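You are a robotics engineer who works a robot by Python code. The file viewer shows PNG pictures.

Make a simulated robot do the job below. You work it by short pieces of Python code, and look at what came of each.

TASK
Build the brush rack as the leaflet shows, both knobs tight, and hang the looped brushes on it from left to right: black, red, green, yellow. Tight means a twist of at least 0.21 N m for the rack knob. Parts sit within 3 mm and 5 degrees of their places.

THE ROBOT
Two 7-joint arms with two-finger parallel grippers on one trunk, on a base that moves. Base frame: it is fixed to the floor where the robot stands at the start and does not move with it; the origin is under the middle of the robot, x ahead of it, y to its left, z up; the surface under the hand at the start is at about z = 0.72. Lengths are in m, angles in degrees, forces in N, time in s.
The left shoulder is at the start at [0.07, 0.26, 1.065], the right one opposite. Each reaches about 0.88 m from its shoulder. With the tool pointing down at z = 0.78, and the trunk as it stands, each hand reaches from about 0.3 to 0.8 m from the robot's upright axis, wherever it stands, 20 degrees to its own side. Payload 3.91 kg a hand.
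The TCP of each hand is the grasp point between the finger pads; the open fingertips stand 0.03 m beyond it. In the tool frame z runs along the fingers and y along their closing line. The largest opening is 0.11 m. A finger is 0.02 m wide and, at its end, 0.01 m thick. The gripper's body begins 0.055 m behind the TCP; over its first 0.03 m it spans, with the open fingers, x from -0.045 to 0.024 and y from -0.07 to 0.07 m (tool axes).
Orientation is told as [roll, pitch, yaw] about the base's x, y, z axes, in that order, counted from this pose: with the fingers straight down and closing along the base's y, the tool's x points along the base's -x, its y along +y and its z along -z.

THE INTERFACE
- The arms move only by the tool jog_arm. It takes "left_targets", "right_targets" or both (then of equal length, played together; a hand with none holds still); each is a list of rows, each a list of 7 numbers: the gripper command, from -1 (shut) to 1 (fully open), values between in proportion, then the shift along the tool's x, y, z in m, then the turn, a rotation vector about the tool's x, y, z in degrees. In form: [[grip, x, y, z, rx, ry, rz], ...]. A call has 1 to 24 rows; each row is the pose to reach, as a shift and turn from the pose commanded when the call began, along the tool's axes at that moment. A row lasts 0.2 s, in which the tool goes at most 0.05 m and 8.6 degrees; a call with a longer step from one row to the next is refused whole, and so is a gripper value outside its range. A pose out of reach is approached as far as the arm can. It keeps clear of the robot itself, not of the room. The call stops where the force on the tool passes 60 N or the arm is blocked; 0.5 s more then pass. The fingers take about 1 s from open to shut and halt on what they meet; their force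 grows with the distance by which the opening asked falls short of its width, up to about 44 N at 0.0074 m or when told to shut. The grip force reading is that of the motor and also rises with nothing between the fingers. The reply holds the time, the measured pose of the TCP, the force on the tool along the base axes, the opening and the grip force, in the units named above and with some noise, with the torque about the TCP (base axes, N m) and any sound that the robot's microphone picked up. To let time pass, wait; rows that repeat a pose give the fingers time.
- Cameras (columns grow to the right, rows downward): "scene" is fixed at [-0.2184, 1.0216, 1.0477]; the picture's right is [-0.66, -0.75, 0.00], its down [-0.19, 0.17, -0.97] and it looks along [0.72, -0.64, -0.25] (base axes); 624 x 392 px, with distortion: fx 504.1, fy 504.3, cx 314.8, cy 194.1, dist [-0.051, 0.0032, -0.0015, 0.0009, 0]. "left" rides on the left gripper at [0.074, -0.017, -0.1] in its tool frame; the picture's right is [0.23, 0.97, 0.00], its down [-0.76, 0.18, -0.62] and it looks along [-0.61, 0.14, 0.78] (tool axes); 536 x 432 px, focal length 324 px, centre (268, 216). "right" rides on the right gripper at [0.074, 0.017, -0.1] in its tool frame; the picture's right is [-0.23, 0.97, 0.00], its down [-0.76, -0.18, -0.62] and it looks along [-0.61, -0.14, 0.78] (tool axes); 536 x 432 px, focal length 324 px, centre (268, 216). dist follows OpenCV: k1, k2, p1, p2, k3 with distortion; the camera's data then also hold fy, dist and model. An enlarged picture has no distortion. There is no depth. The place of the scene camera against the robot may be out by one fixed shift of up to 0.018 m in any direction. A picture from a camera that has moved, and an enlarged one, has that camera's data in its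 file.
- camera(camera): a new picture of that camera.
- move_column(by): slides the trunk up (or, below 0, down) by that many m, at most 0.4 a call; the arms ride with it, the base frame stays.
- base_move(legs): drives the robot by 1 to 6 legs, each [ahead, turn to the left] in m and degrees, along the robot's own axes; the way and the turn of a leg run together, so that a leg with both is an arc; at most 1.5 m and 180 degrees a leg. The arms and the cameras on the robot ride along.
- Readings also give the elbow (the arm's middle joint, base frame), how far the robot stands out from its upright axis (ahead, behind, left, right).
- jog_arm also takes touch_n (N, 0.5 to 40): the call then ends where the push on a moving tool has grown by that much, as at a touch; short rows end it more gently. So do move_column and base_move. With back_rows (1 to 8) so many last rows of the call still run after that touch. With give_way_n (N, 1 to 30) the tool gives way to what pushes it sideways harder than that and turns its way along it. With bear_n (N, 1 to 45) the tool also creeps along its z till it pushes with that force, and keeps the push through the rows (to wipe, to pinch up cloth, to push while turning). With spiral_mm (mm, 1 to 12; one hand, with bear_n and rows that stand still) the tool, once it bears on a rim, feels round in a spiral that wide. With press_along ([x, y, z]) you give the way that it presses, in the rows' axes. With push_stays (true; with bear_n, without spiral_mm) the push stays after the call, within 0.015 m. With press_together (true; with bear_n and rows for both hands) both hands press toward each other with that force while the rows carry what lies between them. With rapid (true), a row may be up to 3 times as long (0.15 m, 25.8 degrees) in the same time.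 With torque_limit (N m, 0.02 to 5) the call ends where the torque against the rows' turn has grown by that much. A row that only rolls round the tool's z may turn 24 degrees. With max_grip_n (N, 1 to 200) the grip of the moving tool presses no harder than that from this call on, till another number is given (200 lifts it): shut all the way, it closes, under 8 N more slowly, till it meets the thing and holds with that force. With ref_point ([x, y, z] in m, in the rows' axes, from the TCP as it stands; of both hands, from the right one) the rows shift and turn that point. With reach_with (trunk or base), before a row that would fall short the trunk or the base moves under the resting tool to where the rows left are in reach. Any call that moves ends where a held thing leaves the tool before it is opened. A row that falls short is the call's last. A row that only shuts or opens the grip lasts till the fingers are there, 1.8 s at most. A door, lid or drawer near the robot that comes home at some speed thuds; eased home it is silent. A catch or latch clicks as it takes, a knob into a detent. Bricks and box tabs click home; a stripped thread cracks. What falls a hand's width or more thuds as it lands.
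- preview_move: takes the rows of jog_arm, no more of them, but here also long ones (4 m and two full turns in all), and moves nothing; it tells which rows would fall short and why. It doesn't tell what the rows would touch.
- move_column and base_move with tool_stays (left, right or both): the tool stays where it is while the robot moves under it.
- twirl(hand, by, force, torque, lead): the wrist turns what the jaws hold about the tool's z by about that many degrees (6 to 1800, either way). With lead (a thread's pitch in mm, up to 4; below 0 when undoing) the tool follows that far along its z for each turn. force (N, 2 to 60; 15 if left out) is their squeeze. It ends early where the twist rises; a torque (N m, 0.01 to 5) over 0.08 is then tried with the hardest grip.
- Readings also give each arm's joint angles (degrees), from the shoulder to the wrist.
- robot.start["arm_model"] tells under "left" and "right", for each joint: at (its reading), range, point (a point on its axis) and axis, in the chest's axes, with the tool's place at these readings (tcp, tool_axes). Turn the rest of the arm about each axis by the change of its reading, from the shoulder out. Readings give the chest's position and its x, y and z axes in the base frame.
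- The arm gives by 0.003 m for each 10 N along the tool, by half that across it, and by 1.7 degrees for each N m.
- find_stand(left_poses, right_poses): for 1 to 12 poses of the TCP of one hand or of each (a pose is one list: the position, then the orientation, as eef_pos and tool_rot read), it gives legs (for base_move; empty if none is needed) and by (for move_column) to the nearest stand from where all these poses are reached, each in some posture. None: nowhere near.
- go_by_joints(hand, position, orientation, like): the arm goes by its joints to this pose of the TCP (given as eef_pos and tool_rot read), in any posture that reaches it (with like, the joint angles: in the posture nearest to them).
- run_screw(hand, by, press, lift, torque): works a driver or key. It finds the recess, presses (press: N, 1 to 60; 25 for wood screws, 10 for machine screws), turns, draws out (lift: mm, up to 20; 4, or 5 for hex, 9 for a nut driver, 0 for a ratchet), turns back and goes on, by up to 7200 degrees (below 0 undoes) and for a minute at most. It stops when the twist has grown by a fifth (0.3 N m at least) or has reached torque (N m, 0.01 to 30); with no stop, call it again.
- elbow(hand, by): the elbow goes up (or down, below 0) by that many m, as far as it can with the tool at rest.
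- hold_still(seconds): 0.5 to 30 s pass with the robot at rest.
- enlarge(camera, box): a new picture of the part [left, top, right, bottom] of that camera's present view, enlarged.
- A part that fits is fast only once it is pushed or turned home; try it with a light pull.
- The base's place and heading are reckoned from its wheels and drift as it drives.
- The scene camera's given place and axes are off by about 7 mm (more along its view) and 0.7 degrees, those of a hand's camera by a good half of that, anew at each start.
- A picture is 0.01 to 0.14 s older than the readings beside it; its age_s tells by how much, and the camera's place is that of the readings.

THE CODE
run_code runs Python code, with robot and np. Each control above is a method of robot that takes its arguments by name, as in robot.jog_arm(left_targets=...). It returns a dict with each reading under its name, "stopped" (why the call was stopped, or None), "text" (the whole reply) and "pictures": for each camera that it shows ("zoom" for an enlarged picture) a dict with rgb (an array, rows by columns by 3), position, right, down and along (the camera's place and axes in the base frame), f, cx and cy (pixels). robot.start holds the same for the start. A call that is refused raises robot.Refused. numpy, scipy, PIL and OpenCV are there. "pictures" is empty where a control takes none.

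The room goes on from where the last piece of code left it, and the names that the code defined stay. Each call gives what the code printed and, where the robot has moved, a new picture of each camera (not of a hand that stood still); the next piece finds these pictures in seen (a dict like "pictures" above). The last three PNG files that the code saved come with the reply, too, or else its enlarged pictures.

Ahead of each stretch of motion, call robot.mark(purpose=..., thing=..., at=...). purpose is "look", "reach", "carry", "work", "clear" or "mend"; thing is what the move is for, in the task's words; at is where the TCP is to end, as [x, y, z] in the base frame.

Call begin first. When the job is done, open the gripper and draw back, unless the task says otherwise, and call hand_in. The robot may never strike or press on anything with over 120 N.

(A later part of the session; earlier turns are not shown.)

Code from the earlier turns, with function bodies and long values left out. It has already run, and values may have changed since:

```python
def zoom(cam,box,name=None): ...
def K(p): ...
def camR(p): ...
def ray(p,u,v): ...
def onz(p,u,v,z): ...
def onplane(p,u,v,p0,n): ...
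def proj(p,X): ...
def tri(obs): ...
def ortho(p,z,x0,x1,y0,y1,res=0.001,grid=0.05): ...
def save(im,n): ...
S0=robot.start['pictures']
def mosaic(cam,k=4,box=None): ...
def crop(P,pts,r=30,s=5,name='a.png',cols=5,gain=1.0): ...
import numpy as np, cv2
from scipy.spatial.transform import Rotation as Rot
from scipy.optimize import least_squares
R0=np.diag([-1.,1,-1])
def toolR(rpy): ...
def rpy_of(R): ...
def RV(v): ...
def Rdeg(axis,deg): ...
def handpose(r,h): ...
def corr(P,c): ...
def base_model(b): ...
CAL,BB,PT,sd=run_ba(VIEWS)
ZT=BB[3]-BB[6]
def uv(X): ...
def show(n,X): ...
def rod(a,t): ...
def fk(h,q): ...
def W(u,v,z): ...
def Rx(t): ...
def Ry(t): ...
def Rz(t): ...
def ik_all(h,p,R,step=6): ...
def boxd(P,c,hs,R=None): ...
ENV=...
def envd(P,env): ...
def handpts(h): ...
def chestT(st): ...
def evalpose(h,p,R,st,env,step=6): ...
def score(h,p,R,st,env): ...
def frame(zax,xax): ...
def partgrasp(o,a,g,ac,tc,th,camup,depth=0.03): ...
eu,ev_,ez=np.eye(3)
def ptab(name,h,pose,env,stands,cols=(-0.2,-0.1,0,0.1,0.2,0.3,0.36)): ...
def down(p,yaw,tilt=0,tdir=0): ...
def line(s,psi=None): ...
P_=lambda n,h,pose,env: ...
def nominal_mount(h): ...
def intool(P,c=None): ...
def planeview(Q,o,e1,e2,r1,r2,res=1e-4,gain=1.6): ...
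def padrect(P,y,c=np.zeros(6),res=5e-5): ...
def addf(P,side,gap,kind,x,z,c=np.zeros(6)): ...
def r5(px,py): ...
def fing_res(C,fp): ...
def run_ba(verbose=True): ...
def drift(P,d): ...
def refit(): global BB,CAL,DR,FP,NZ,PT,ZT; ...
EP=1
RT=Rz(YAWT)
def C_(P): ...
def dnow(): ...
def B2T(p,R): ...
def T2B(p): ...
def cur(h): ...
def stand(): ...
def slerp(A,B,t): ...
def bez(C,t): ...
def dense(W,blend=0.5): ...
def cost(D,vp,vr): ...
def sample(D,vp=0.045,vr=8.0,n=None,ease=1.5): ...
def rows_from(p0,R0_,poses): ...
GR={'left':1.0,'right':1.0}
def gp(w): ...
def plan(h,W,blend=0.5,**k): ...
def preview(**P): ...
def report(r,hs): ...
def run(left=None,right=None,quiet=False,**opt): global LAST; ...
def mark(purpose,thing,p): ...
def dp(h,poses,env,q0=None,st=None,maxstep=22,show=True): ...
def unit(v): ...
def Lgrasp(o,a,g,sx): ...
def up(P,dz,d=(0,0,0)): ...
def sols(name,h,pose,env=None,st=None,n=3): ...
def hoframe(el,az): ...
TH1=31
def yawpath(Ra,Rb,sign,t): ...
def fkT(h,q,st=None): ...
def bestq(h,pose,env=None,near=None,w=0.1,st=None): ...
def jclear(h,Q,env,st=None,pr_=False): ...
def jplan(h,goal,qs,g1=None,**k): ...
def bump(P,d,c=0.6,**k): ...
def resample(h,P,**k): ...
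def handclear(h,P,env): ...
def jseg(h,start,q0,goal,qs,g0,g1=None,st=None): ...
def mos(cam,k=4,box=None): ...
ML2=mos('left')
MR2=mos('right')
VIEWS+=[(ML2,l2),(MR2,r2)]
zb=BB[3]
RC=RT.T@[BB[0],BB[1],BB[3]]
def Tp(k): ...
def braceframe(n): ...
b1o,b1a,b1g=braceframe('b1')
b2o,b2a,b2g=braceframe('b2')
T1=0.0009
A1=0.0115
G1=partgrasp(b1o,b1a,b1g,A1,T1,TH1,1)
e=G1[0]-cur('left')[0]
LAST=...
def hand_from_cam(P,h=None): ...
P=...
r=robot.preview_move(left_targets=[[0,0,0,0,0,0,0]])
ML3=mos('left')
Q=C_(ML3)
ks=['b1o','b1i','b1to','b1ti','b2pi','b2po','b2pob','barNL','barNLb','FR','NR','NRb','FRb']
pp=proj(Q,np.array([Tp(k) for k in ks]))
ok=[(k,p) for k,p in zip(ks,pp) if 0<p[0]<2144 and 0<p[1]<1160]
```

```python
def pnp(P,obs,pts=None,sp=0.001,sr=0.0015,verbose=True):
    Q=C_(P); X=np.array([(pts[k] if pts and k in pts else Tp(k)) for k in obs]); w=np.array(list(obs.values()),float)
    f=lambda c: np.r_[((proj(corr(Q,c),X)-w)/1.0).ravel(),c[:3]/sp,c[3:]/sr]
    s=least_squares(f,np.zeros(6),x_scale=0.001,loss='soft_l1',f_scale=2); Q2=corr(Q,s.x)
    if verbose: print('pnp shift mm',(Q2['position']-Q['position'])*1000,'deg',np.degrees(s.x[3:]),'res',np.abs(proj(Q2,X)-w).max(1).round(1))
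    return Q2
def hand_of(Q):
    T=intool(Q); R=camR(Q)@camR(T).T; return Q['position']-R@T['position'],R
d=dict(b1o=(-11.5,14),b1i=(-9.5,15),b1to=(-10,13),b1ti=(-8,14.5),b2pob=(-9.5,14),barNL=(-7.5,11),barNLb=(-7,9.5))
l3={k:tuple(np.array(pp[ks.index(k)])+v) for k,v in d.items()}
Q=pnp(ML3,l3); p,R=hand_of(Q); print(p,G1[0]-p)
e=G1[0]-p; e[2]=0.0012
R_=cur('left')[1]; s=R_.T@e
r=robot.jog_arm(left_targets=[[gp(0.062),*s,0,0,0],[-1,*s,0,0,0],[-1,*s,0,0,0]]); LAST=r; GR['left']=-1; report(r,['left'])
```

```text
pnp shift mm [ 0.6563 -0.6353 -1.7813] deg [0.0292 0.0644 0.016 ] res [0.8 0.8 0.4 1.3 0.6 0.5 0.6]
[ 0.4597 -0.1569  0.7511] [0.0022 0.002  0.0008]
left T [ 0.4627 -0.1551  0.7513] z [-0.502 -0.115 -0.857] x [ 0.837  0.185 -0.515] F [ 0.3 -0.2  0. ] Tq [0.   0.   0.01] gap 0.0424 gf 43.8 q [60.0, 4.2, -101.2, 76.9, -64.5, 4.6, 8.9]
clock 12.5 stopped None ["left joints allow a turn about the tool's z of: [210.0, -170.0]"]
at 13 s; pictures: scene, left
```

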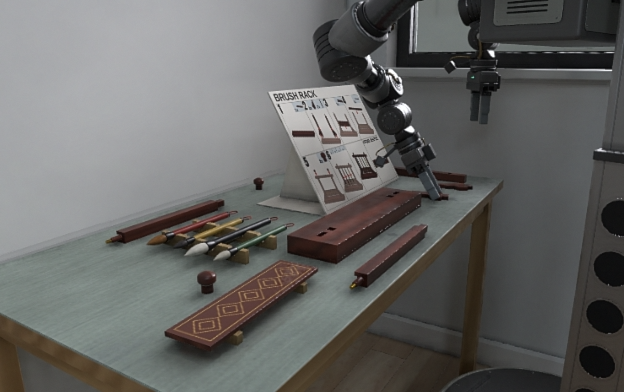

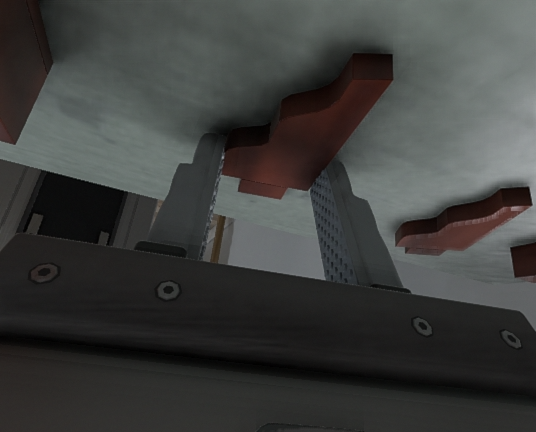

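```python
def avgpose(A,B,t=0.5): s=slerp((*A,0),(*B,0),t); return s[0],s[1]
_cc={}
def cur(h):
    key=(h,LAST['clock'],EP)
    if key not in _cc: _cc[key]=robot.camera(camera=h)['pictures'][h]
    return avgpose(B2T(*handpose(LAST,h)),hand_from_cam(_cc[key],h))
# brace in the hand, from the picture
ML4=mos('left',5,[160,20,430,230]); 
ks=['b1o','b1i','b1to','b1ti','b1pi']; Q=C_(ML4)
BR=dict(o=(0,-0.0218,0.0048),i=(0,0.0218,0.0048),to=(-0.016,-0.0117,0.0048),ti=(-0.016,0.0117,0.0048),pi=(0.0776,0.0218,0.0048),po=(0.0776,0.0110,0.0048),pib=(0.0776,0.0218,-0.0048),pob=(0.0776,0.011,-0.0048))
def partR(a,g): return np.c_[a,g,np.cross(a,g)]   # note: third axis = -t
def bpts(o,a,g): t=np.cross(g,a); return {k:o+a*v[0]+g*v[1]+t*v[2] for k,v in BR.items()}
X=bpts(b1o,b1a,b1g); pp=proj(Q,np.array(list(X.values()))); crop(ML4,pp,r=30,s=3,name='a.png',cols=4,gain=1.8)
L1=partgrasp([RC[0],RC[1]+0.169,zb],ez,-ev_,A1,T1,TH1,1); Lh=up(L1,0.016+0.006)
qL=bestq('left',up(L1,0.05)); S_=cur('left')
D,QQ=jseg('left',S_,LAST['left_joint angles'],Lh,[qL],-1)
ctrl=[(S_[0],R0,0),(S_[0]+[0,0,0.16],R0,0),(np.array([0.44,-0.16,0.88]),R0,0),(np.array([0.50,0.0,0.87]),R0,0),(Lh[0]+[0,0,0.13],R0,0),(Lh[0],R0,0)]
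ts=np.linspace(0,1,80); sm=np.clip((ts-0.03)/0.92,0,1); sm=0.5*sm+0.5*sm*sm*(3-2*sm)
D2=[(bez(ctrl,t)[0],D[int(round(s*79))][1],-1) for t,s in zip(ts,sm)]
car=sample(D2,vp=0.045,vr=8.2); print(len(car),handclear('left',car[2:-2],ENV))
print(np.round([p[0] for p in car[::3]],3))
preview(left=car+[(*L1,-1)]); 
```

```text
27 [0.052 0.066]
[[ 0.463 -0.155  0.766]
 [ 0.461 -0.151  0.834]
 [ 0.461 -0.133  0.864]
 [ 0.464 -0.093  0.877]
 [ 0.469 -0.037  0.883]
 [ 0.476  0.039  0.885]
 [ 0.48   0.117  0.884]
 [ 0.483  0.204  0.877]
 [ 0.482  0.287  0.844]]
preview: every row is in reach
at 13 s; pictures: scene, a.png
```

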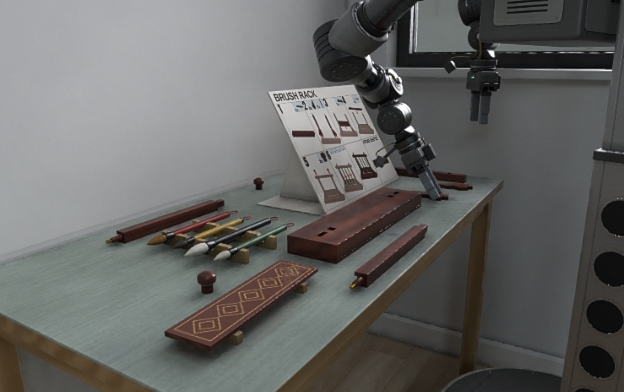

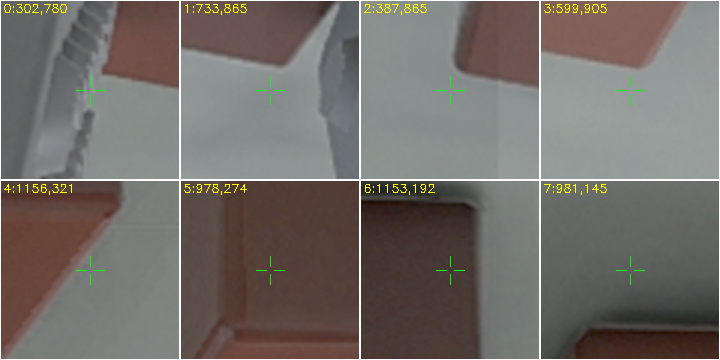

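```python
BR['po']=(0.0745,0.011,0.0048);BR['pob']=(0.0745,0.011,-0.0048)
def mixR(Ra,Rb,t): return Ra@RV(Rot.from_matrix(Ra.T@Rb).as_rotvec()*t)
best=None
for w in(0.6,0.45,0.3,0.15):
    D2=[(bez(ctrl,t)[0],mixR(D[int(round(s*79))][1],mixR(S_[1],Lh[1],s),w),-1) for t,s in zip(ts,sm)]
    car=sample(D2,vp=0.045,vr=8.3); print(w,len(car),handclear('left',car[2:-2],ENV))
    r=preview(left=car+[(*L1,-1)])
    if 'every row' in r['text'] and len(car)<=24 and best is None: best=car
if best:
    mark('carry','brace',L1[0]); r=run(left=best); print(Lh[0],cur('left')[0])
    ML5=mos('left',5,[140,20,430,260]); save(ML5['rgb'],'l.png')
    c=proj(corr(S0['scene'],CAL['scene']),RT@[RC[0],RC[1]+0.169,zb+0.03]); print(c)
    MS5=mos('scene',6,[int(c[0]-52),int(c[1]-40),int(c[0]+52),int(c[1]+25)]); save(MS5['rgb'],'s.png')
```

```text
0.6 18 [0.082 0.073]
preview: left hand would fall short: row 10, 11, 12, 13, 14, 15, 16, 17, 18 (row 10: joint 4 at its end (1 is at the shoulder); short by 0.037 m and 8.0 degrees; another posture of the arm reaches the last pose; with reach_with the robot looks for a place from which the rows are in reach)
0.45 20 [0.071 0.072]
preview: left hand would fall short: row 11, 12, 13, 14, 15, 16, 17, 18 (row 11: joint 4 at its end (1 is at the shoulder); short by 0.005 m and 1.0 degrees; another posture of the arm reaches the last pose; with reach_with the robot looks for a place from which the rows are in reach)
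0.3 22 [0.063 0.07 ]
preview: left hand would fall short: row 14, 15, 16, 17 (row 14: joint 4 at its end (1 is at the shoulder); short by 0.01 m and 3.0 degrees; another posture of the arm reaches the last pose; with reach_with the robot looks for a place from which the rows are in reach)
0.15 24 [0.056 0.069]
preview: every row is in reach
left T [0.4802 0.3086 0.8028] z [ 0.857 -0.002 -0.516] x [0.516 0.002 0.857] F [ 0.2 -0.3 -0.2] Tq [-0.01  0.   -0.02] gap 0.0424 gf 44.5 q [-39.2, 53.8, -47.9, 121.9, 69.2, -20.6, -147.3]
clock 17.7 stopped None ["left joints allow a turn about the tool's z of: [20.0, -320.0]"]
[0.4812 0.305  0.8028] [0.4802 0.3086 0.8028]
[321.7378 217.7695]
at 18 s; pictures: scene, left, l.png, s.png
```

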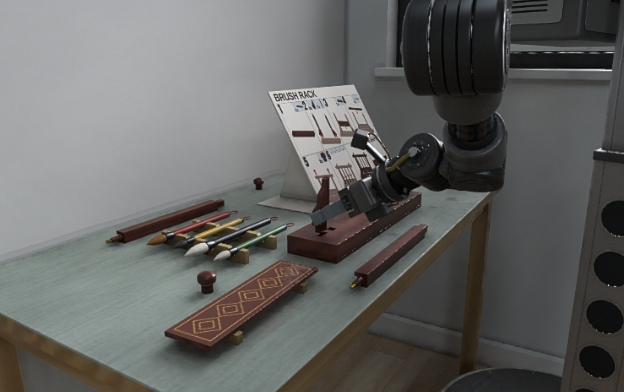

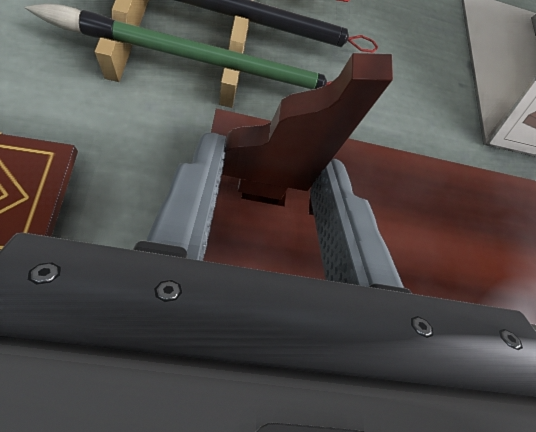

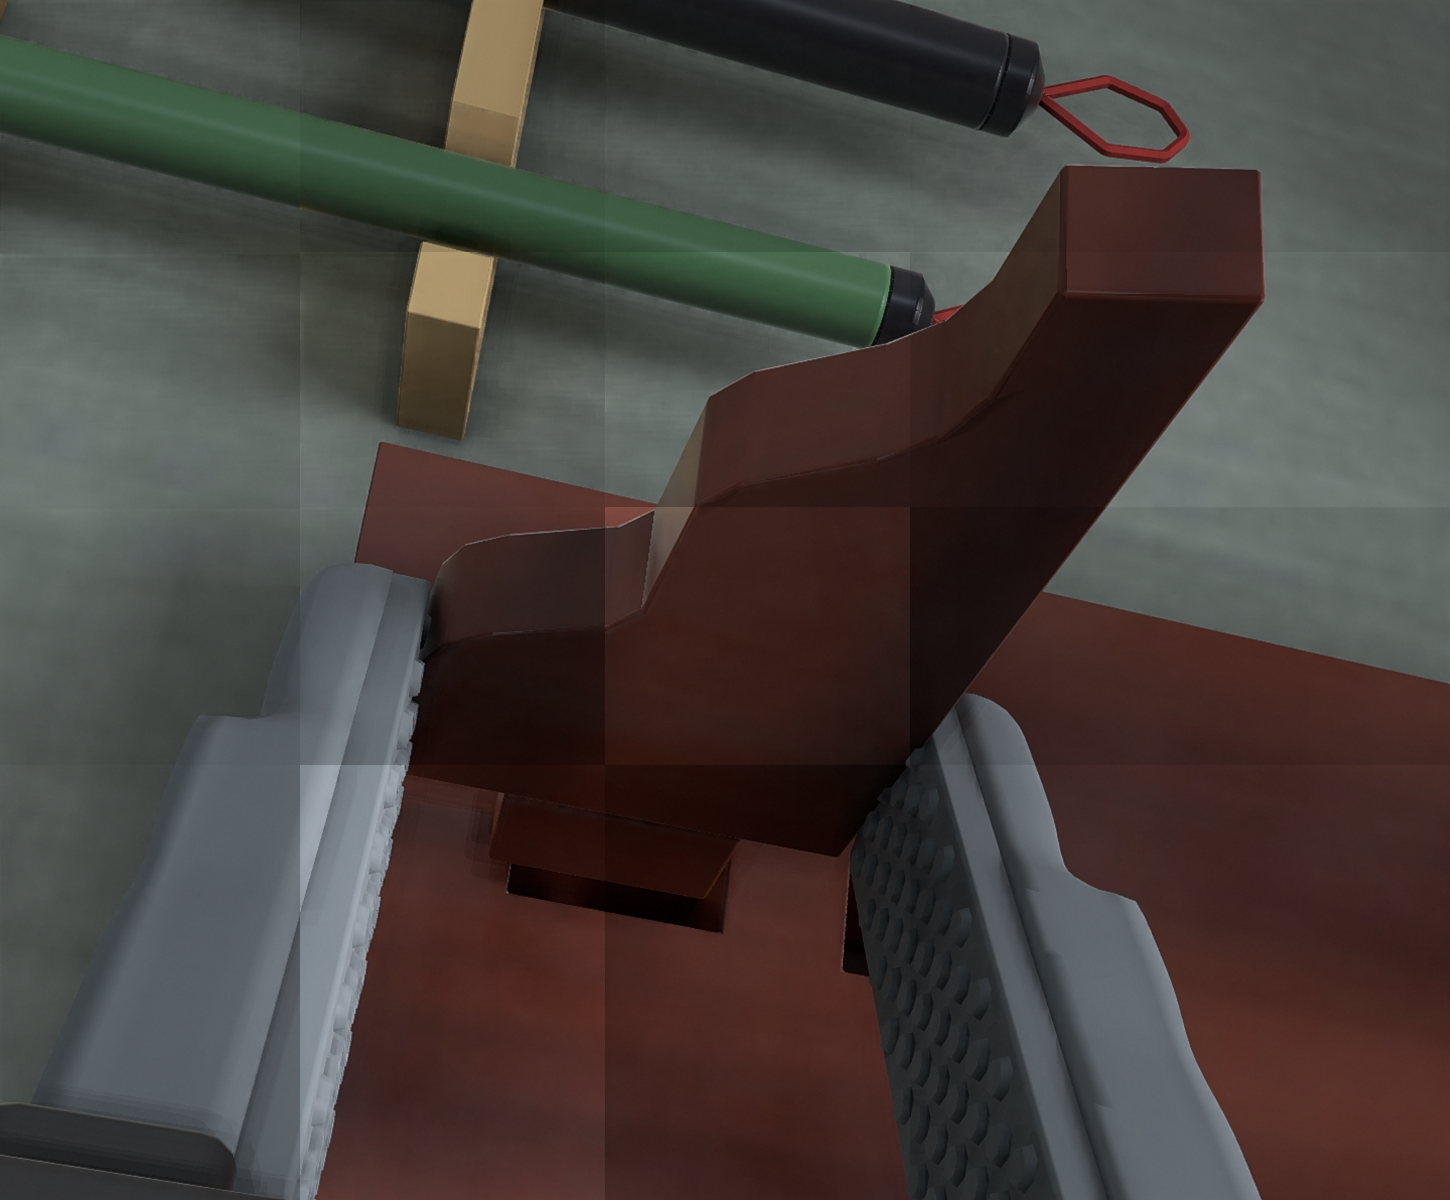

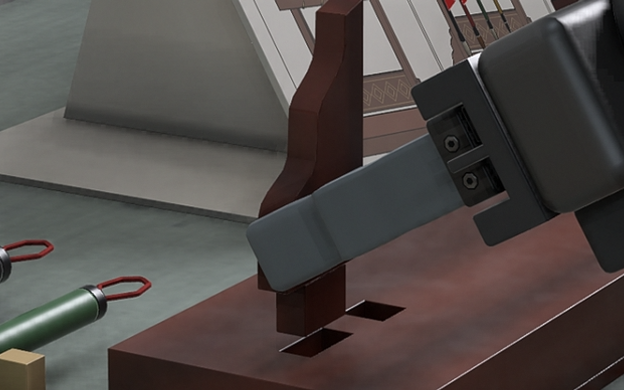

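```python
BR.update(tob=(-0.016,-0.0117,-0.0048),tib=(-0.016,0.0117,-0.0048),ob=(0,-0.0218,-0.0048))
l5s=dict(FL=(380,442),lbNL=(506,894),lbNR=(723,932),lpNL=(841,972),r5=(407,312),r6=(478,327),r7=(397,425),r8=(463,440))
l5p=dict(to=(490,858),ti=(705,898),i=(838,857),pi=(1265,300),po=(1061,295),pib=(1259,170),pob=(1066,166))
s5s=dict(FL=(108,349),lbFL=(279,351),lbNL=(310,357),lbNR=(352,333),lpNL=(382,321),lpNR=(406,307))
s5p=dict(tob=(277,331),to=(305,336),ti=(344,314),ob=(258,288))
crop(ML5,list(l5s.values())+list(l5p.values()),r=16,s=5,name='a.png',cols=6,gain=1.8)
crop(MS5,list(s5s.values())+list(s5p.values()),r=16,s=5,name='b.png',cols=6,gain=1.8)
```

```text
at 18 s; pictures: a.png, b.png
```

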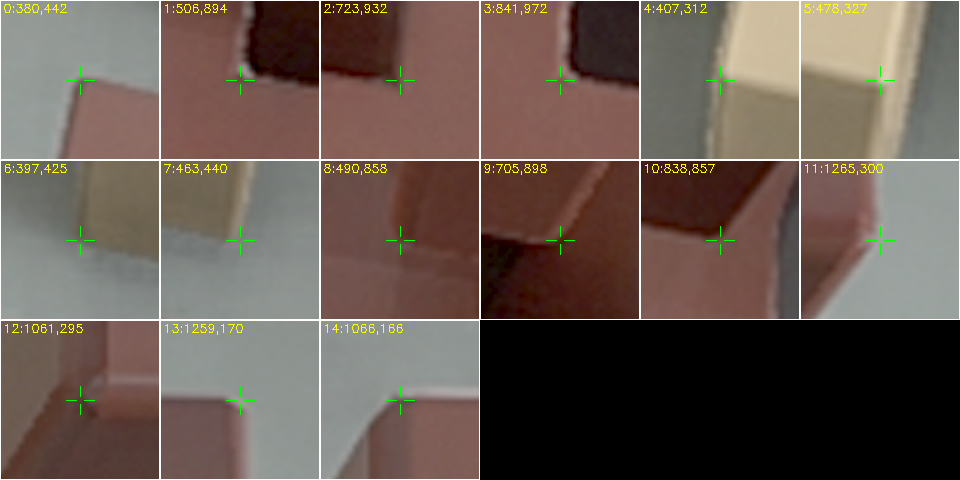

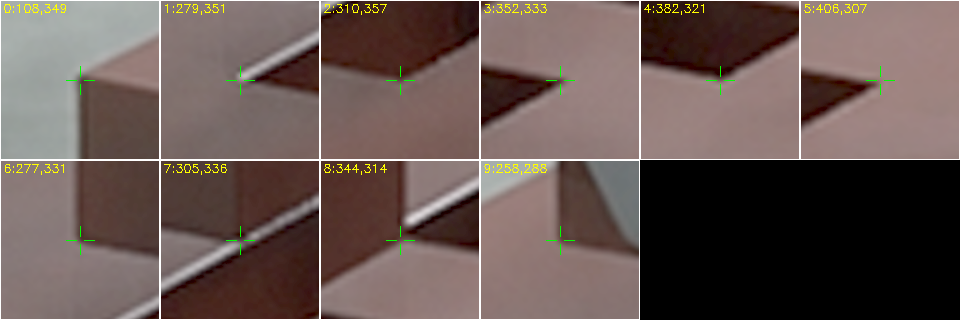

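```python
l5s.update(FL=(379.7,441.3),lbNL=(506.5,893.5),lbNR=(722.5,932.3),lpNL=(841.5,971.7),r5=(405.7,312),r6=(480.5,328),r7=(396,425.7),r8=(463.5,440))
l5p.update(to=(488.5,859),ti=(704.5,899.3),i=(838.5,856.7),pi=(1265,299),po=(1061,297),pib=(1259.5,169),pob=(1065,164.5))
s5s.update(FL=(107.3,348.5),lbFL=(278.3,350.7),lbNR=(352.5,333),lpNR=(406,307.3)); s5p.update(tob=(276.3,331.5),ti=(344.3,314.3),ob=(257.5,288.5))
def fitpart(model,o,a,g,views,sp=0.004,sr=0.04,verbose=True):
    """model: name->(a,g,t); views: (P, static obs, part obs). returns o,a,g"""
    Qs=[C_(P) for P,_,_ in views]; n=len(views)
    def parts(x):
        R=RV(x[3:6]); return o+x[:3],R@a,R@g
    def f(x,rep=False):
        oo,aa,gg=parts(x); tt=np.cross(gg,aa); r=[x[:3]/sp,x[3:6]/sr]
        for i,((P,so,po),Q) in enumerate(zip(views,Qs)):
            c=x[6+6*i:12+6*i]; Q2=corr(Q,c); r+=[c[:3]/0.001,c[3:]/0.0012]
            X=[Tp(k) for k in so]+[oo+aa*model[k][0]+gg*model[k][1]+tt*model[k][2] for k in po]
            e=proj(Q2,np.array(X))-np.array(list(so.values())+list(po.values()),float); r.append(e.ravel()/(0.6 if P['cam']=='scene' else 1.2))
            if rep: print(P['cam'],'shift',((Q2['position']-Q['position'])*1000).round(1),dict(zip(list(so)+list(po),np.abs(e).max(1).round(1).tolist())))
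        return np.concatenate(r)
    s=least_squares(f,np.zeros(6+6*n),x_scale=0.001,loss='soft_l1',f_scale=2)
    if verbose: f(s.x,True); print('sd mm/mrad',(np.sqrt(np.diag(np.linalg.inv(s.jac.T@s.jac)))[:6]*1000).round(2))
    return parts(s.x)
UB=RT.T@[np.cos(BB[2]),np.sin(BB[2]),0]; VB=np.cross(ez,UB)
def hole(k): return np.mean([Tp(k+c) for c in('FL','FR','NL','NR')],0)
def toward(h,have,want,ref):
    """hand pose that takes the held part from frame have=(o,a,g) to want; rigid move"""
    dR=partR(want[1],want[2])@partR(have[1],have[2]).T; p,R=cur(h)
    print('turn deg',np.degrees(Rot.from_matrix(dR).as_rotvec()).round(2),'ref shift mm',(((want[0]+want[1]*ref)-(have[0]+have[1]*ref))*1000).round(2))
    return want[0]+dR@(p-have[0]),dR@R
have=fitpart(BR,hole('lb')+[0,0.003,0.022],ez,-VB,[(ML5,l5s,l5p),(MS5,s5s,s5p)]); print(have)
tg=toward('left',have,(hole('lb')+[0,0,0.018],ez,-VB),-0.016)
```

```text
left shift [1.1 0.3 1.8] {'FL': 2.1, 'lbNL': 0.9, 'lbNR': 1.3, 'lpNL': 1.3, 'r5': 2.7, 'r6': 1.4, 'r7': 2.6, 'r8': 4.0, 'to': 1.5, 'ti': 1.1, 'i': 0.5, 'pi': 0.8, 'po': 2.7, 'pib': 1.2, 'pob': 2.8}
scene shift [ 0.1 -0.2  0. ] {'FL': 0.6, 'lbFL': 0.2, 'lbNL': 0.2, 'lbNR': 0.3, 'lpNL': 0.1, 'lpNR': 0.5, 'tob': 0.3, 'to': 0.6, 'ti': 0.5, 'ob': 0.2}
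sd mm/mrad [0.12 0.12 0.14 1.79 2.78 4.3 ]
(array([0.5079, 0.3083, 0.7769]), array([0.0021, 0.0044, 1.    ]), array([ 0.0095, -0.9999,  0.0044]))
turn deg [ 0.25 -0.12 -0.61] ref shift mm [ 0.18 -3.35 -5.06]
at 18 s; pictures: none, as the robot has not moved
```

```python
P=plan('left',[tg],vp=0.005,ease=1); print(len(P)); r=run(left=P)
ML6=mos('left',5,[140,20,430,260]); MS6=mos('scene',6,[int(c[0]-52),int(c[1]-40),int(c[0]+52),int(c[1]+25)])
def track(Pa,Pb,obs,r=14,s=45,guess=None):
    """follow marked pixels from one mosaic to the next by template matching"""
    ga=cv2.cvtColor(Pa['rgb'],cv2.COLOR_RGB2GRAY).astype(np.float32); gb=cv2.cvtColor(Pb['rgb'],cv2.COLOR_RGB2GRAY).astype(np.float32); out={}
    for k,(u,v) in obs.items():
        g=np.array(guess[k]) if guess else np.array([u,v])
        T=cv2.getRectSubPix(ga,(2*r+1,2*r+1),(float(u),float(v))); I=cv2.getRectSubPix(gb,(2*(r+s)+1,2*(r+s)+1),(float(g[0]),float(g[1])))
        m=cv2.matchTemplate(I,T,cv2.TM_CCOEFF_NORMED); j,i=np.unravel_index(m.argmax(),m.shape); di=dj=0
        if 0<i<2*s and 0<j<2*s:
            di=0.5*(m[j,i-1]-m[j,i+1])/(m[j,i-1]-2*m[j,i]+m[j,i+1]); dj=0.5*(m[j-1,i]-m[j+1,i])/(m[j-1,i]-2*m[j,i]+m[j+1,i])
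        if m.max()>0.75: out[k]=(g[0]+i+di-s,g[1]+j+dj-s)
    return out
def trackstatic(Pa,Pb,obs,**k):
    Qa,Qb=C_(Pa),C_(Pb); g={n:np.array(obs[n])+proj(Qb,Tp(n))-proj(Qa,Tp(n)) for n in obs}; return track(Pa,Pb,obs,guess=g,s=22,**k)
l6s=trackstatic(ML5,ML6,l5s); l6p=track(ML5,ML6,l5p,s=8); s6s=track(MS5,MS6,s5s,s=3,r=8); 
crop(ML6,list(l6s.values())+list(l6p.values()),r=16,s=5,name='a.png',cols=6,gain=1.8)
save(cv2.resize(MS6['rgb'][270:380,240:420],None,fx=5,fy=5,interpolation=cv2.INTER_CUBIC),'s.png'); print(l6s.keys(),l6p.keys(),s6s)
save(cv2.resize((255*(ML6['rgb'][780:960,440:900]/255)**.6).astype(np.uint8),None,fx=2,fy=2,interpolation=cv2.INTER_CUBIC),'l.png')
```

```text
3
left T [0.4794 0.3044 0.7987] z [ 0.859 -0.007 -0.512] x [ 0.512 -0.007  0.859] F [-0.1  0.2  0.2] Tq [-0.02 -0.01 -0.01] gap 0.0424 gf 44.0 q [-38.7, 52.9, -48.1, 121.1, 68.8, -20.0, -147.9]
clock 18.6 stopped None ["left joints allow a turn about the tool's z of: [20.0, -320.0]"]
dict_keys(['FL', 'lbNL', 'lbNR', 'lpNL', 'r5', 'r6', 'r7', 'r8']) dict_keys(['pi', 'po', 'pib', 'pob']) {'FL': (np.float64(107.30937292166054), np.float64(348.4676475711167)), 'lbFL': (np.float64(278.2812731444836), np.float64(350.7008191038505)), 'lbNL': (np.float64(310.18112364411354), np.float64(357.1444050222635)), 'lbNR': (np.float64(352.79594507813454), np.float64(333.199640378356)), 'lpNL': (np.float64(381.96281861513853), np.float64(321.0125009631738)), 'lpNR': (np.float64(405.942012604326), np.float64(307.2856874831021))}
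at 19 s; pictures: scene, left, a.png, s.png, l.png
```

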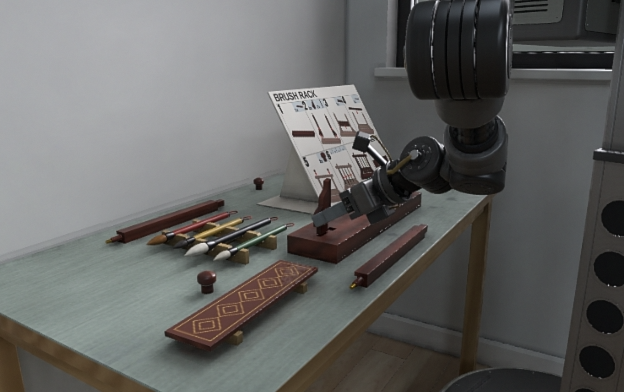

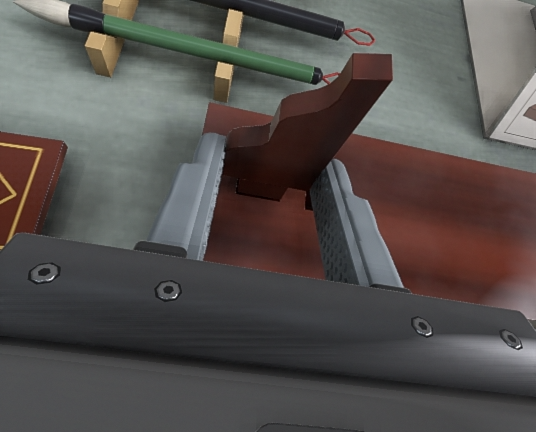

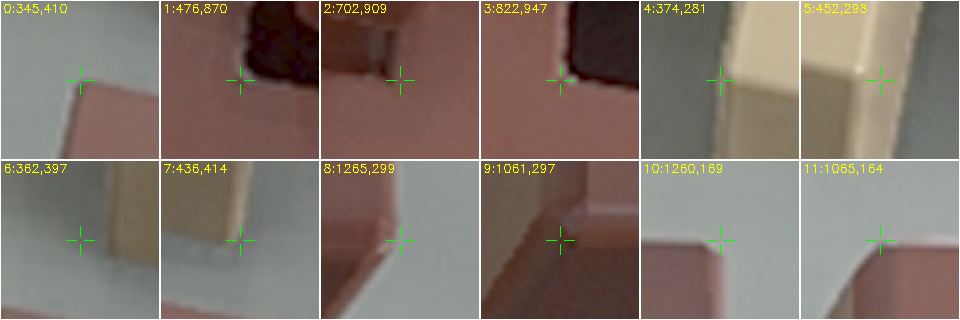

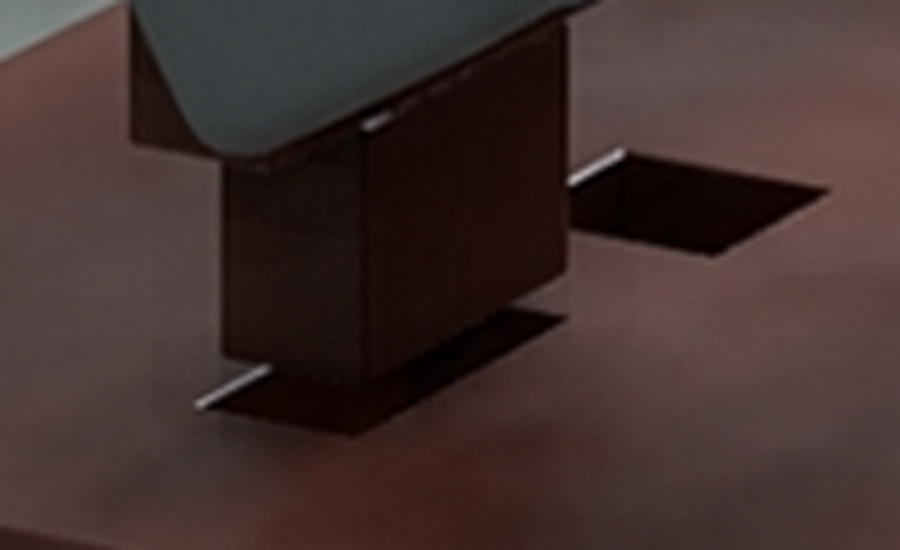

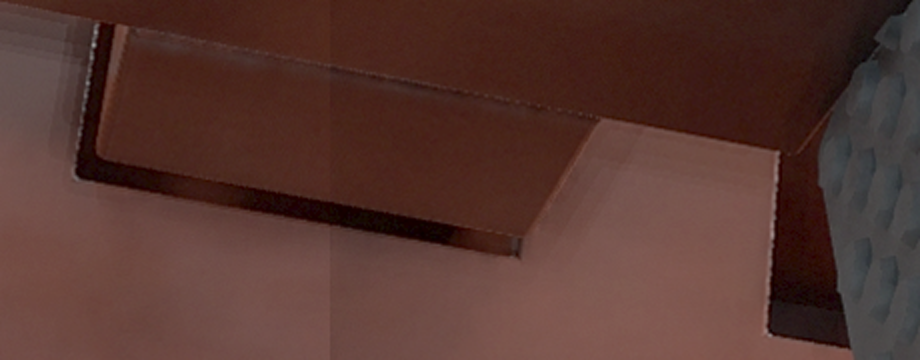

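```python
for k in('r6','r7'): l6s.pop(k)
l6s['lbNR']=(700.5,909.3)
s6p=dict(tob=(283.8,341.2),to=(312.6,346.2),ti=(353.2,324.0),ob=(265.6,297.8))
have=fitpart(BR,hole('lb')+[0,0,0.018],ez,-VB,[(ML6,l6s,l5p),(MS6,s5s,s6p)]); print(have)
tg=toward('left',have,(hole('lb')+[0,0,0.0165],ez,-VB),-0.016)
```

```text
left shift [1.1 0.3 0.6] {'FL': 2.4, 'lbNL': 0.9, 'lbNR': 1.6, 'lpNL': 1.2, 'r5': 1.9, 'r8': 3.8, 'to': 1.3, 'ti': 1.0, 'i': 0.3, 'pi': 1.0, 'po': 2.8, 'pib': 1.9, 'pob': 2.3}
scene shift [ 0.1 -0.3 -0.1] {'FL': 0.7, 'lbFL': 0.1, 'lbNL': 0.2, 'lbNR': 0.3, 'lpNL': 0.2, 'lpNR': 0.4, 'tob': 0.4, 'to': 0.3, 'ti': 0.5, 'ob': 0.1}
sd mm/mrad [0.12 0.12 0.14 1.82 2.69 4.29]
(array([0.5074, 0.3044, 0.7728]), array([-0.0021,  0.001 ,  1.    ]), array([-0.0018, -1.    ,  0.001 ]))
turn deg [0.06 0.12 0.04] ref shift mm [ 0.67  0.47 -2.48]
at 19 s; pictures: none, as the robot has not moved
```

```python
mark('work','brace',up(tg,-0.0165)[0])
P=[(*up(tg,dz),-1) for dz in(0.001,-0.001,-0.004,-0.008,-0.012,-0.015,-0.0175,-0.019)]
p0=cur('left')[0]; r=run(left=P,touch_n=6); print((cur('left')[0]-p0)*1000)
z=zoom('scene',[int(c[0]-52),int(c[1]-30),int(c[0]+52),int(c[1]+35)],'s.png')
```

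```text
left T [0.4802 0.3045 0.7958] z [ 0.859 -0.006 -0.512] x [ 0.512 -0.007  0.859] F [-0.   1.4 -0.8] Tq [ 0.07 -0.03  0.03] gap 0.0424 gf 44.1 q [-38.4, 52.6, -48.1, 120.5, 68.4, -20.1, -147.6]
clock 19.9 stopped stopped in row 4 (left hand): the force on the tool changed by as much as was asked; the commanded pose now lies on the row's line, as far along as the tool got ["left joints allow a turn about the tool's z of: [20.0, -320.0]", "stopped in row 4 (left hand): the force on the tool changed by as much as was asked; the commanded pose now lies on the row's line, as far along as the tool got"]
[ 0.8352  0.0946 -2.9207]
at 20 s; pictures: scene, s.png
```

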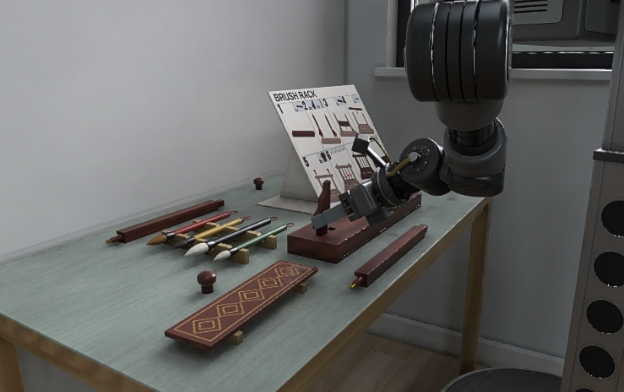

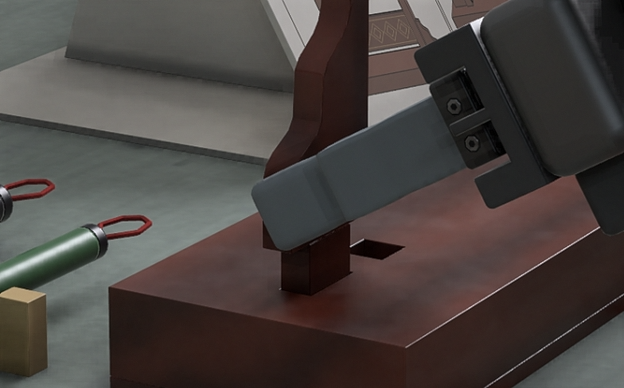

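```python
ML7=mos('left',5,[140,20,430,260]); MS7=mos('scene',6,[int(c[0]-52),int(c[1]-40),int(c[0]+52),int(c[1]+25)])
def big(P,box,k,name,gam=0.6): save(cv2.resize((255*(P['rgb'][box[1]:box[3],box[0]:box[2]]/255)**gam).astype(np.uint8),None,fx=k,fy=k,interpolation=cv2.INTER_CUBIC),name)
big(MS7,[240,270,420,380],5,'s.png'); big(ML7,[440,780,900,960],2,'l.png')
print(track(ML6,ML7,{k:l5p[k] for k in('pi','pib','pob','i')},s=40),l5p)
```

```text
{'pi': (np.float64(1265.026119671762), np.float64(298.97993248328567)), 'pib': (np.float64(1259.607100866735), np.float64(168.90179154276848)), 'pob': (np.float64(1064.9908422557637), np.float64(164.34972478449345)), 'i': (np.float64(844.8651598393917), np.float64(858.4769306898118))} {'to': (488.5, 859), 'ti': (704.5, 899.3), 'i': (838.5, 856.7), 'pi': (1265, 299), 'po': (1061, 297), 'pib': (1259.5, 169), 'pob': (1065, 164.5)}
at 20 s; pictures: s.png, l.png
```

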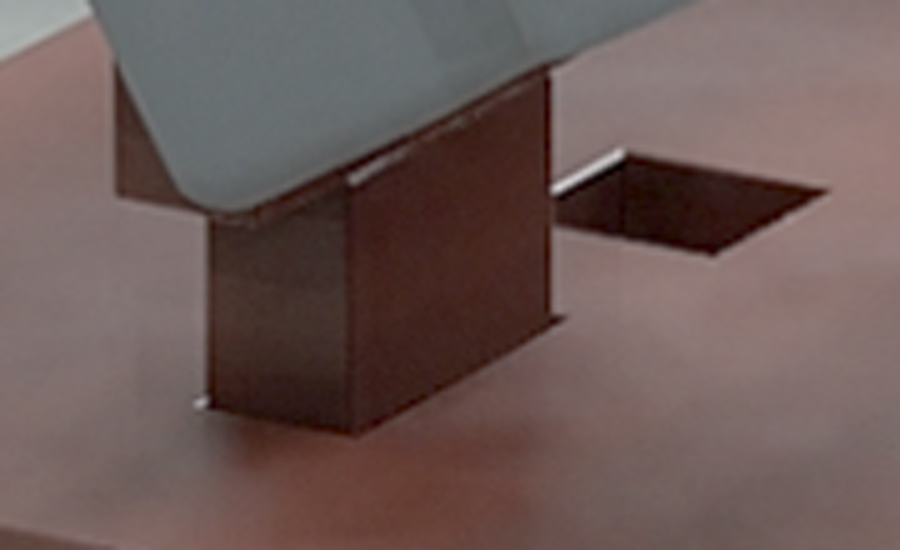

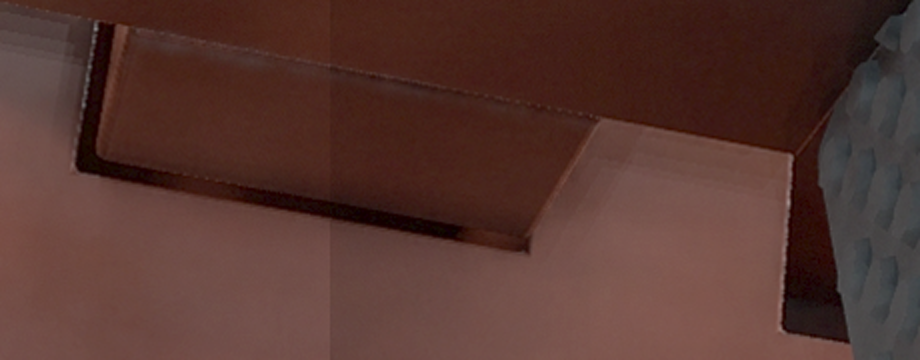

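```python
p,R=cur('left'); b=(p+[-0.0003,0.0006,0],R)
P=[(*up(b,dz),-1) for dz in(0.0003,-0.001,-0.004,-0.008,-0.012,-0.015,-0.0175)]
r=run(left=P,touch_n=10); print((cur('left')[0]-p)*1000)
z=zoom('scene',[int(c[0]-52),int(c[1]-30),int(c[0]+52),int(c[1]+35)],'s.png')
```

```text
left T [0.4806 0.3048 0.7961] z [ 0.859 -0.007 -0.512] x [ 0.512 -0.007  0.859] F [-1.1 -0.4  1.5] Tq [ 0.02 -0.01  0.03] gap 0.0424 gf 43.7 q [-38.5, 52.8, -48.0, 120.4, 68.3, -20.1, -147.3]
clock 21.3 stopped stopped in row 5 (left hand): the force on the tool changed by as much as was asked; the commanded pose now lies on the row's line, as far along as the tool got ["left joints allow a turn about the tool's z of: [20.0, -320.0]", "stopped in row 5 (left hand): the force on the tool changed by as much as was asked; the commanded pose now lies on the row's line, as far along as the tool got"]
[0.361  0.2724 0.3378]
at 21 s; pictures: scene, s.png
```

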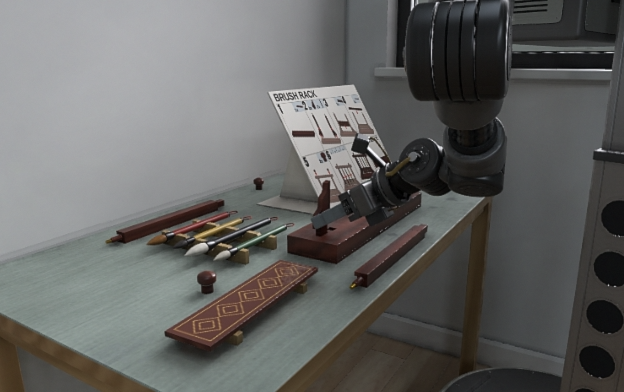

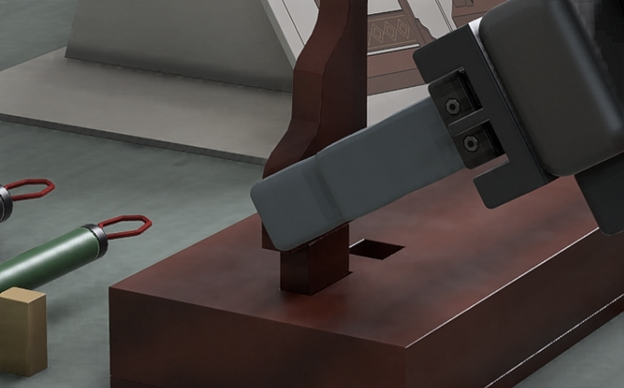

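```python
ML7=mos('left',6,[220,165,320,225]); MS7=mos('scene',6,[int(c[0]-52),int(c[1]-40),int(c[0]+52),int(c[1]+25)])
big(MS7,[240,270,420,380],5,'s.png'); big(ML7,[0,0,600,360],2,'l.png',0.5)
```

```text
at 21 s; pictures: s.png, l.png
```

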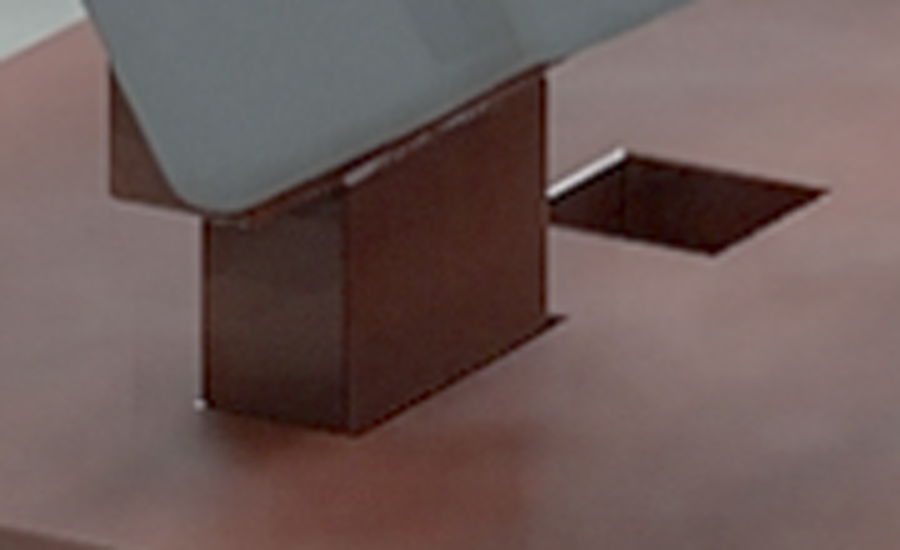

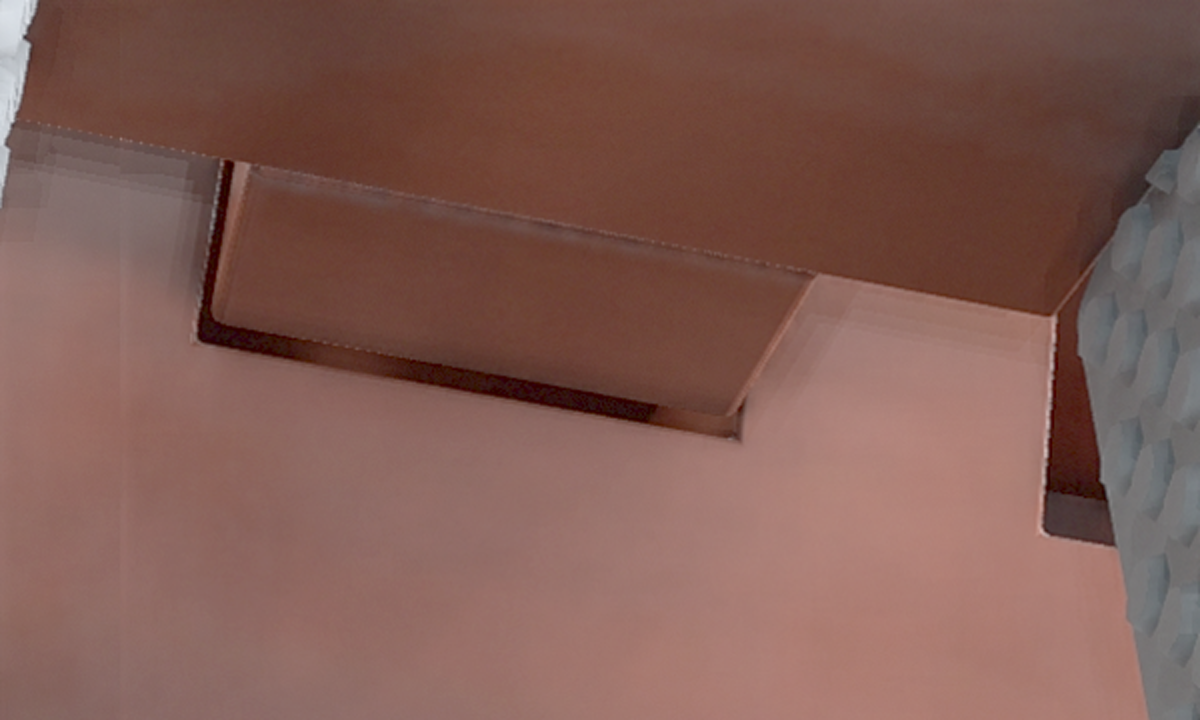

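```python
p,R=cur('left'); b=(p+[-0.0008,0,0],R)
P=[(*up(b,dz),-1) for dz in(0.0006,0.0002,-0.001,-0.004,-0.008,-0.012,-0.015,-0.0175)]
r=run(left=P,touch_n=10); print((cur('left')[0]-p)*1000)
z=zoom('scene',[int(c[0]-52),int(c[1]-30),int(c[0]+52),int(c[1]+35)],'s.png')
```

```text
left T [0.4803 0.3047 0.7812] z [ 0.863 -0.005 -0.506] x [ 0.506 -0.008  0.863] F [0.5 0.4 0.9] Tq [-0.02 -0.01  0.03] gap 0.0424 gf 44.1 q [-37.5, 51.1, -48.2, 116.8, 67.2, -18.8, -145.7]
clock 23.8 stopped stopped in row 8 (left hand): the force on the tool changed by as much as was asked; the commanded pose now lies on the row's line, as far along as the tool got ["left joints allow a turn about the tool's z of: [20.0, -320.0]", "stopped in row 8 (left hand): the force on the tool changed by as much as was asked; the commanded pose now lies on the row's line, as far along as the tool got"]
[ -0.2928  -0.0886 -14.9532]
at 24 s; pictures: scene, left, s.png
```

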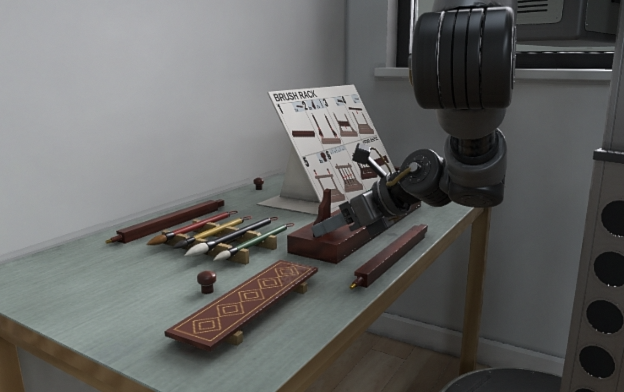

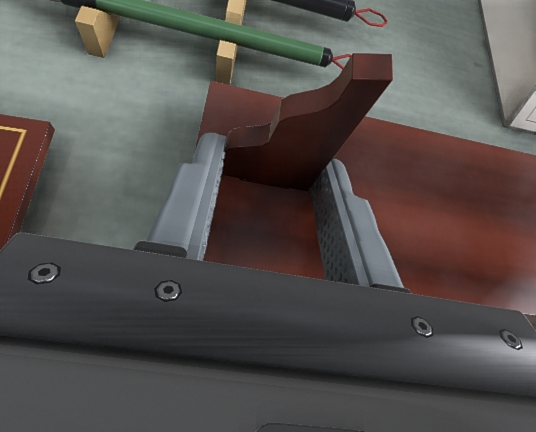

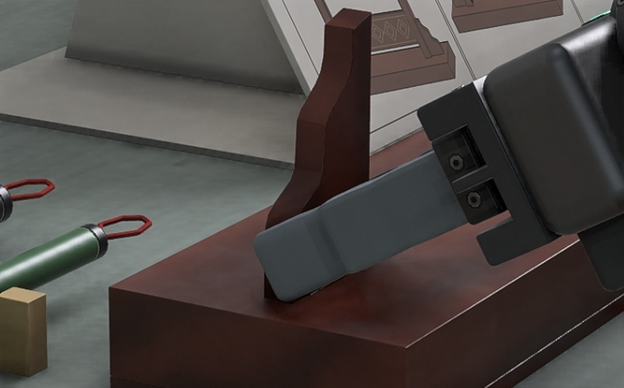

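```python
ML8=mos('left',4,[0,0,536,260])
def predict(P,keys=None,name='a.png',r=20,s=4,gain=1.8):
    Q=C_(P); H,W_=P['rgb'].shape[:2]; out={}
    for k in (keys or PT):
        X=Tp(k)
        if (X-Q['position'])@Q['along']<0.03: continue
        w=proj(Q,X)
        if 5<w[0]<W_-5 and 5<w[1]<H-5: out[k]=tuple(w.round(0))
    crop(P,list(out.values()),r=r,s=s,name=name,cols=6,gain=gain); print(list(enumerate(out))); return out
def adj(pred,d,s=4):
    """d: name -> offset of the true corner from the crosshair, in crop pixels"""
    return {k:(pred[k][0]+v[0]/s,pred[k][1]+v[1]/s) for k,v in d.items()}
p8=predict(ML8,['FL','r1','r2','r3','r4','r5','r6','r7','r8','pnFR','pnG','lfL','gT','lfFoot'])
```

```text
[(0, 'FL'), (1, 'r1'), (2, 'r2'), (3, 'r3'), (4, 'r4'), (5, 'r5'), (6, 'r6'), (7, 'r7'), (8, 'r8'), (9, 'pnFR'), (10, 'pnG'), (11, 'lfL')]
at 24 s; pictures: a.png
```

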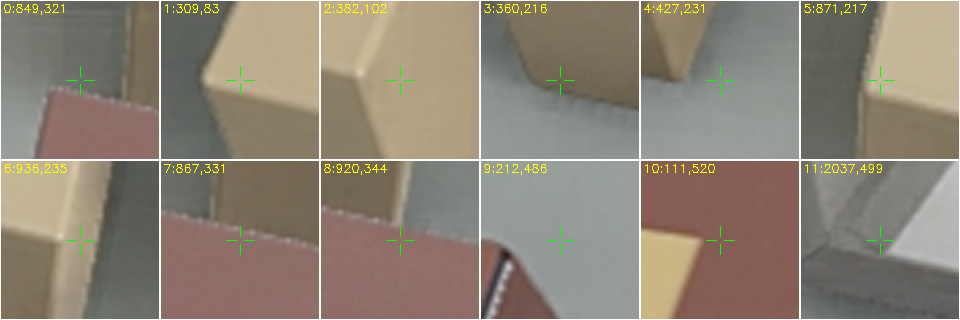

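```python
l8=adj(p8,dict(FL=(-30,5),r1=(-38,0),r2=(-42,-6),r3=(-29,3),r4=(-37,1),r5=(-19,8),r6=(-21,-3),pnFR=(-48,12),pnG=(-37,10),lfL=(6,12)))
POSN=0.0007
VIEWS+=[(ML3,l3),(ML5,l5s),(ML8,l8)]
refit()
zb=BB[3]; RC=RT.T@[BB[0],BB[1],BB[3]]; UB=RT.T@[np.cos(BB[2]),np.sin(BB[2]),0]; VB=np.cross(ez,UB)
b2o,b2a,b2g=braceframe('b2'); print(b2o,b2a,RC)
def HOs(o,el,az):
    a,g=hoframe(el,az); return partgrasp(np.array(o),a,g,0.011,-0.004,0,1),Lgrasp(np.array(o),a,g,-1),Lgrasp(np.array(o),a,g,1)
st=stand(); res=[]
for o in[(u,v,z) for u in(0.46,0.50) for v in(-0.2,-0.13,-0.06) for z in(0.84,0.89)]:
  for el in(20,35,50):
    for az in(55,75,95,115):
        Rp,Lm,Lp=HOs(o,el,az); sr,qr=score('right',*Rp,st,ENV); sl,ql=score('left',*Lm,st,ENV)
        if min(sr,sl)>10 and ql[6]<0 and min(evalpose('left',*Lm,st,ENV)[3],evalpose('right',*Rp,st,ENV)[3])>0.035: res.append((min(sr,sl),o,el,az,qr.round(),ql.round()))
res.sort(key=lambda x:-x[0])
for x in res[:10]: print(x)
```

```text
0 scene rms 0.6 [] 
1 left rms 0.59 [] [ 0.  -0.   0.  -0.9 -0.5  0.6]
2 right rms 0.52 [] [ 0.   0.2 -0.3  0.   0.2 -1. ]
3 left rms 0.42 [] [ 0.4 -0.4  0.3  0.3  0.7 -0.4]
4 right rms 0.28 [] [-0.2 -0.7 -0.3  1.  -0.3  0.1]
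5 left rms 0.28 [] [ 0.6  0.2 -0.2  0.3 -0.1 -0.1]
6 right rms 0.23 [] [-0.8  0.7 -0.2 -0.3 -0.3 -0.4]
7 left rms 0.3 [] [ 0.9 -1.4  0.2  0.3  0.6  0. ]
8 left rms 0.62 [] [-0.1 -1.  -1.7  0.6 -0.2  0.5]
9 left rms 0.27 [] [ 0.4  0.1  0.8 -0.3  0.2 -0.2]
scene [7.906  0.0761 8.3228] [-0.1407  0.4692  0.2416] sd [1.3 1.  1.5 0.9 1.2 0.9]
left [-1.7198  1.2853 -0.0982] [-0.1135  0.1383 -0.0713] sd [0.1 0.3 0.6 1.  0.9 0.6]
right [ 1.9411  4.2071 -3.5864] [ 0.4308 -0.3263  0.1266] sd [0.2 0.3 0.6 1.4 1.4 0.7]
base [0.4475 0.2759 0.2899 0.7536 0.4095 0.0993 0.0336 0.1349 0.0146 0.1689 0.0247 0.0108 0.0001] 16.611380932649485 table 0.7200061760998725
[0.0006 0.0006 0.0011 0.0006 0.0005 0.0002 0.0002 0.0002 0.0001 0.0002 0.0001 0.0001 0.0001]
fp [0.0001 0.0002 0.0003] drift [[-0.0001 -0.001   0.0006]] 17.708391189575195
[ 0.4145 -0.2935  0.725 ] [ 0.8461  0.5331 -0.    ] [0.5078 0.1359 0.7536]
(np.float64(18.01974144618154), (0.5, -0.2, 0.84), 50, 115, array([  83.,   21., -126.,   93.,  -25.,   34., -144.]), array([  60.,   16.,  -95.,  126.,  -60.,  -63., -144.]))
at 24 s; pictures: none, as the robot has not moved
```

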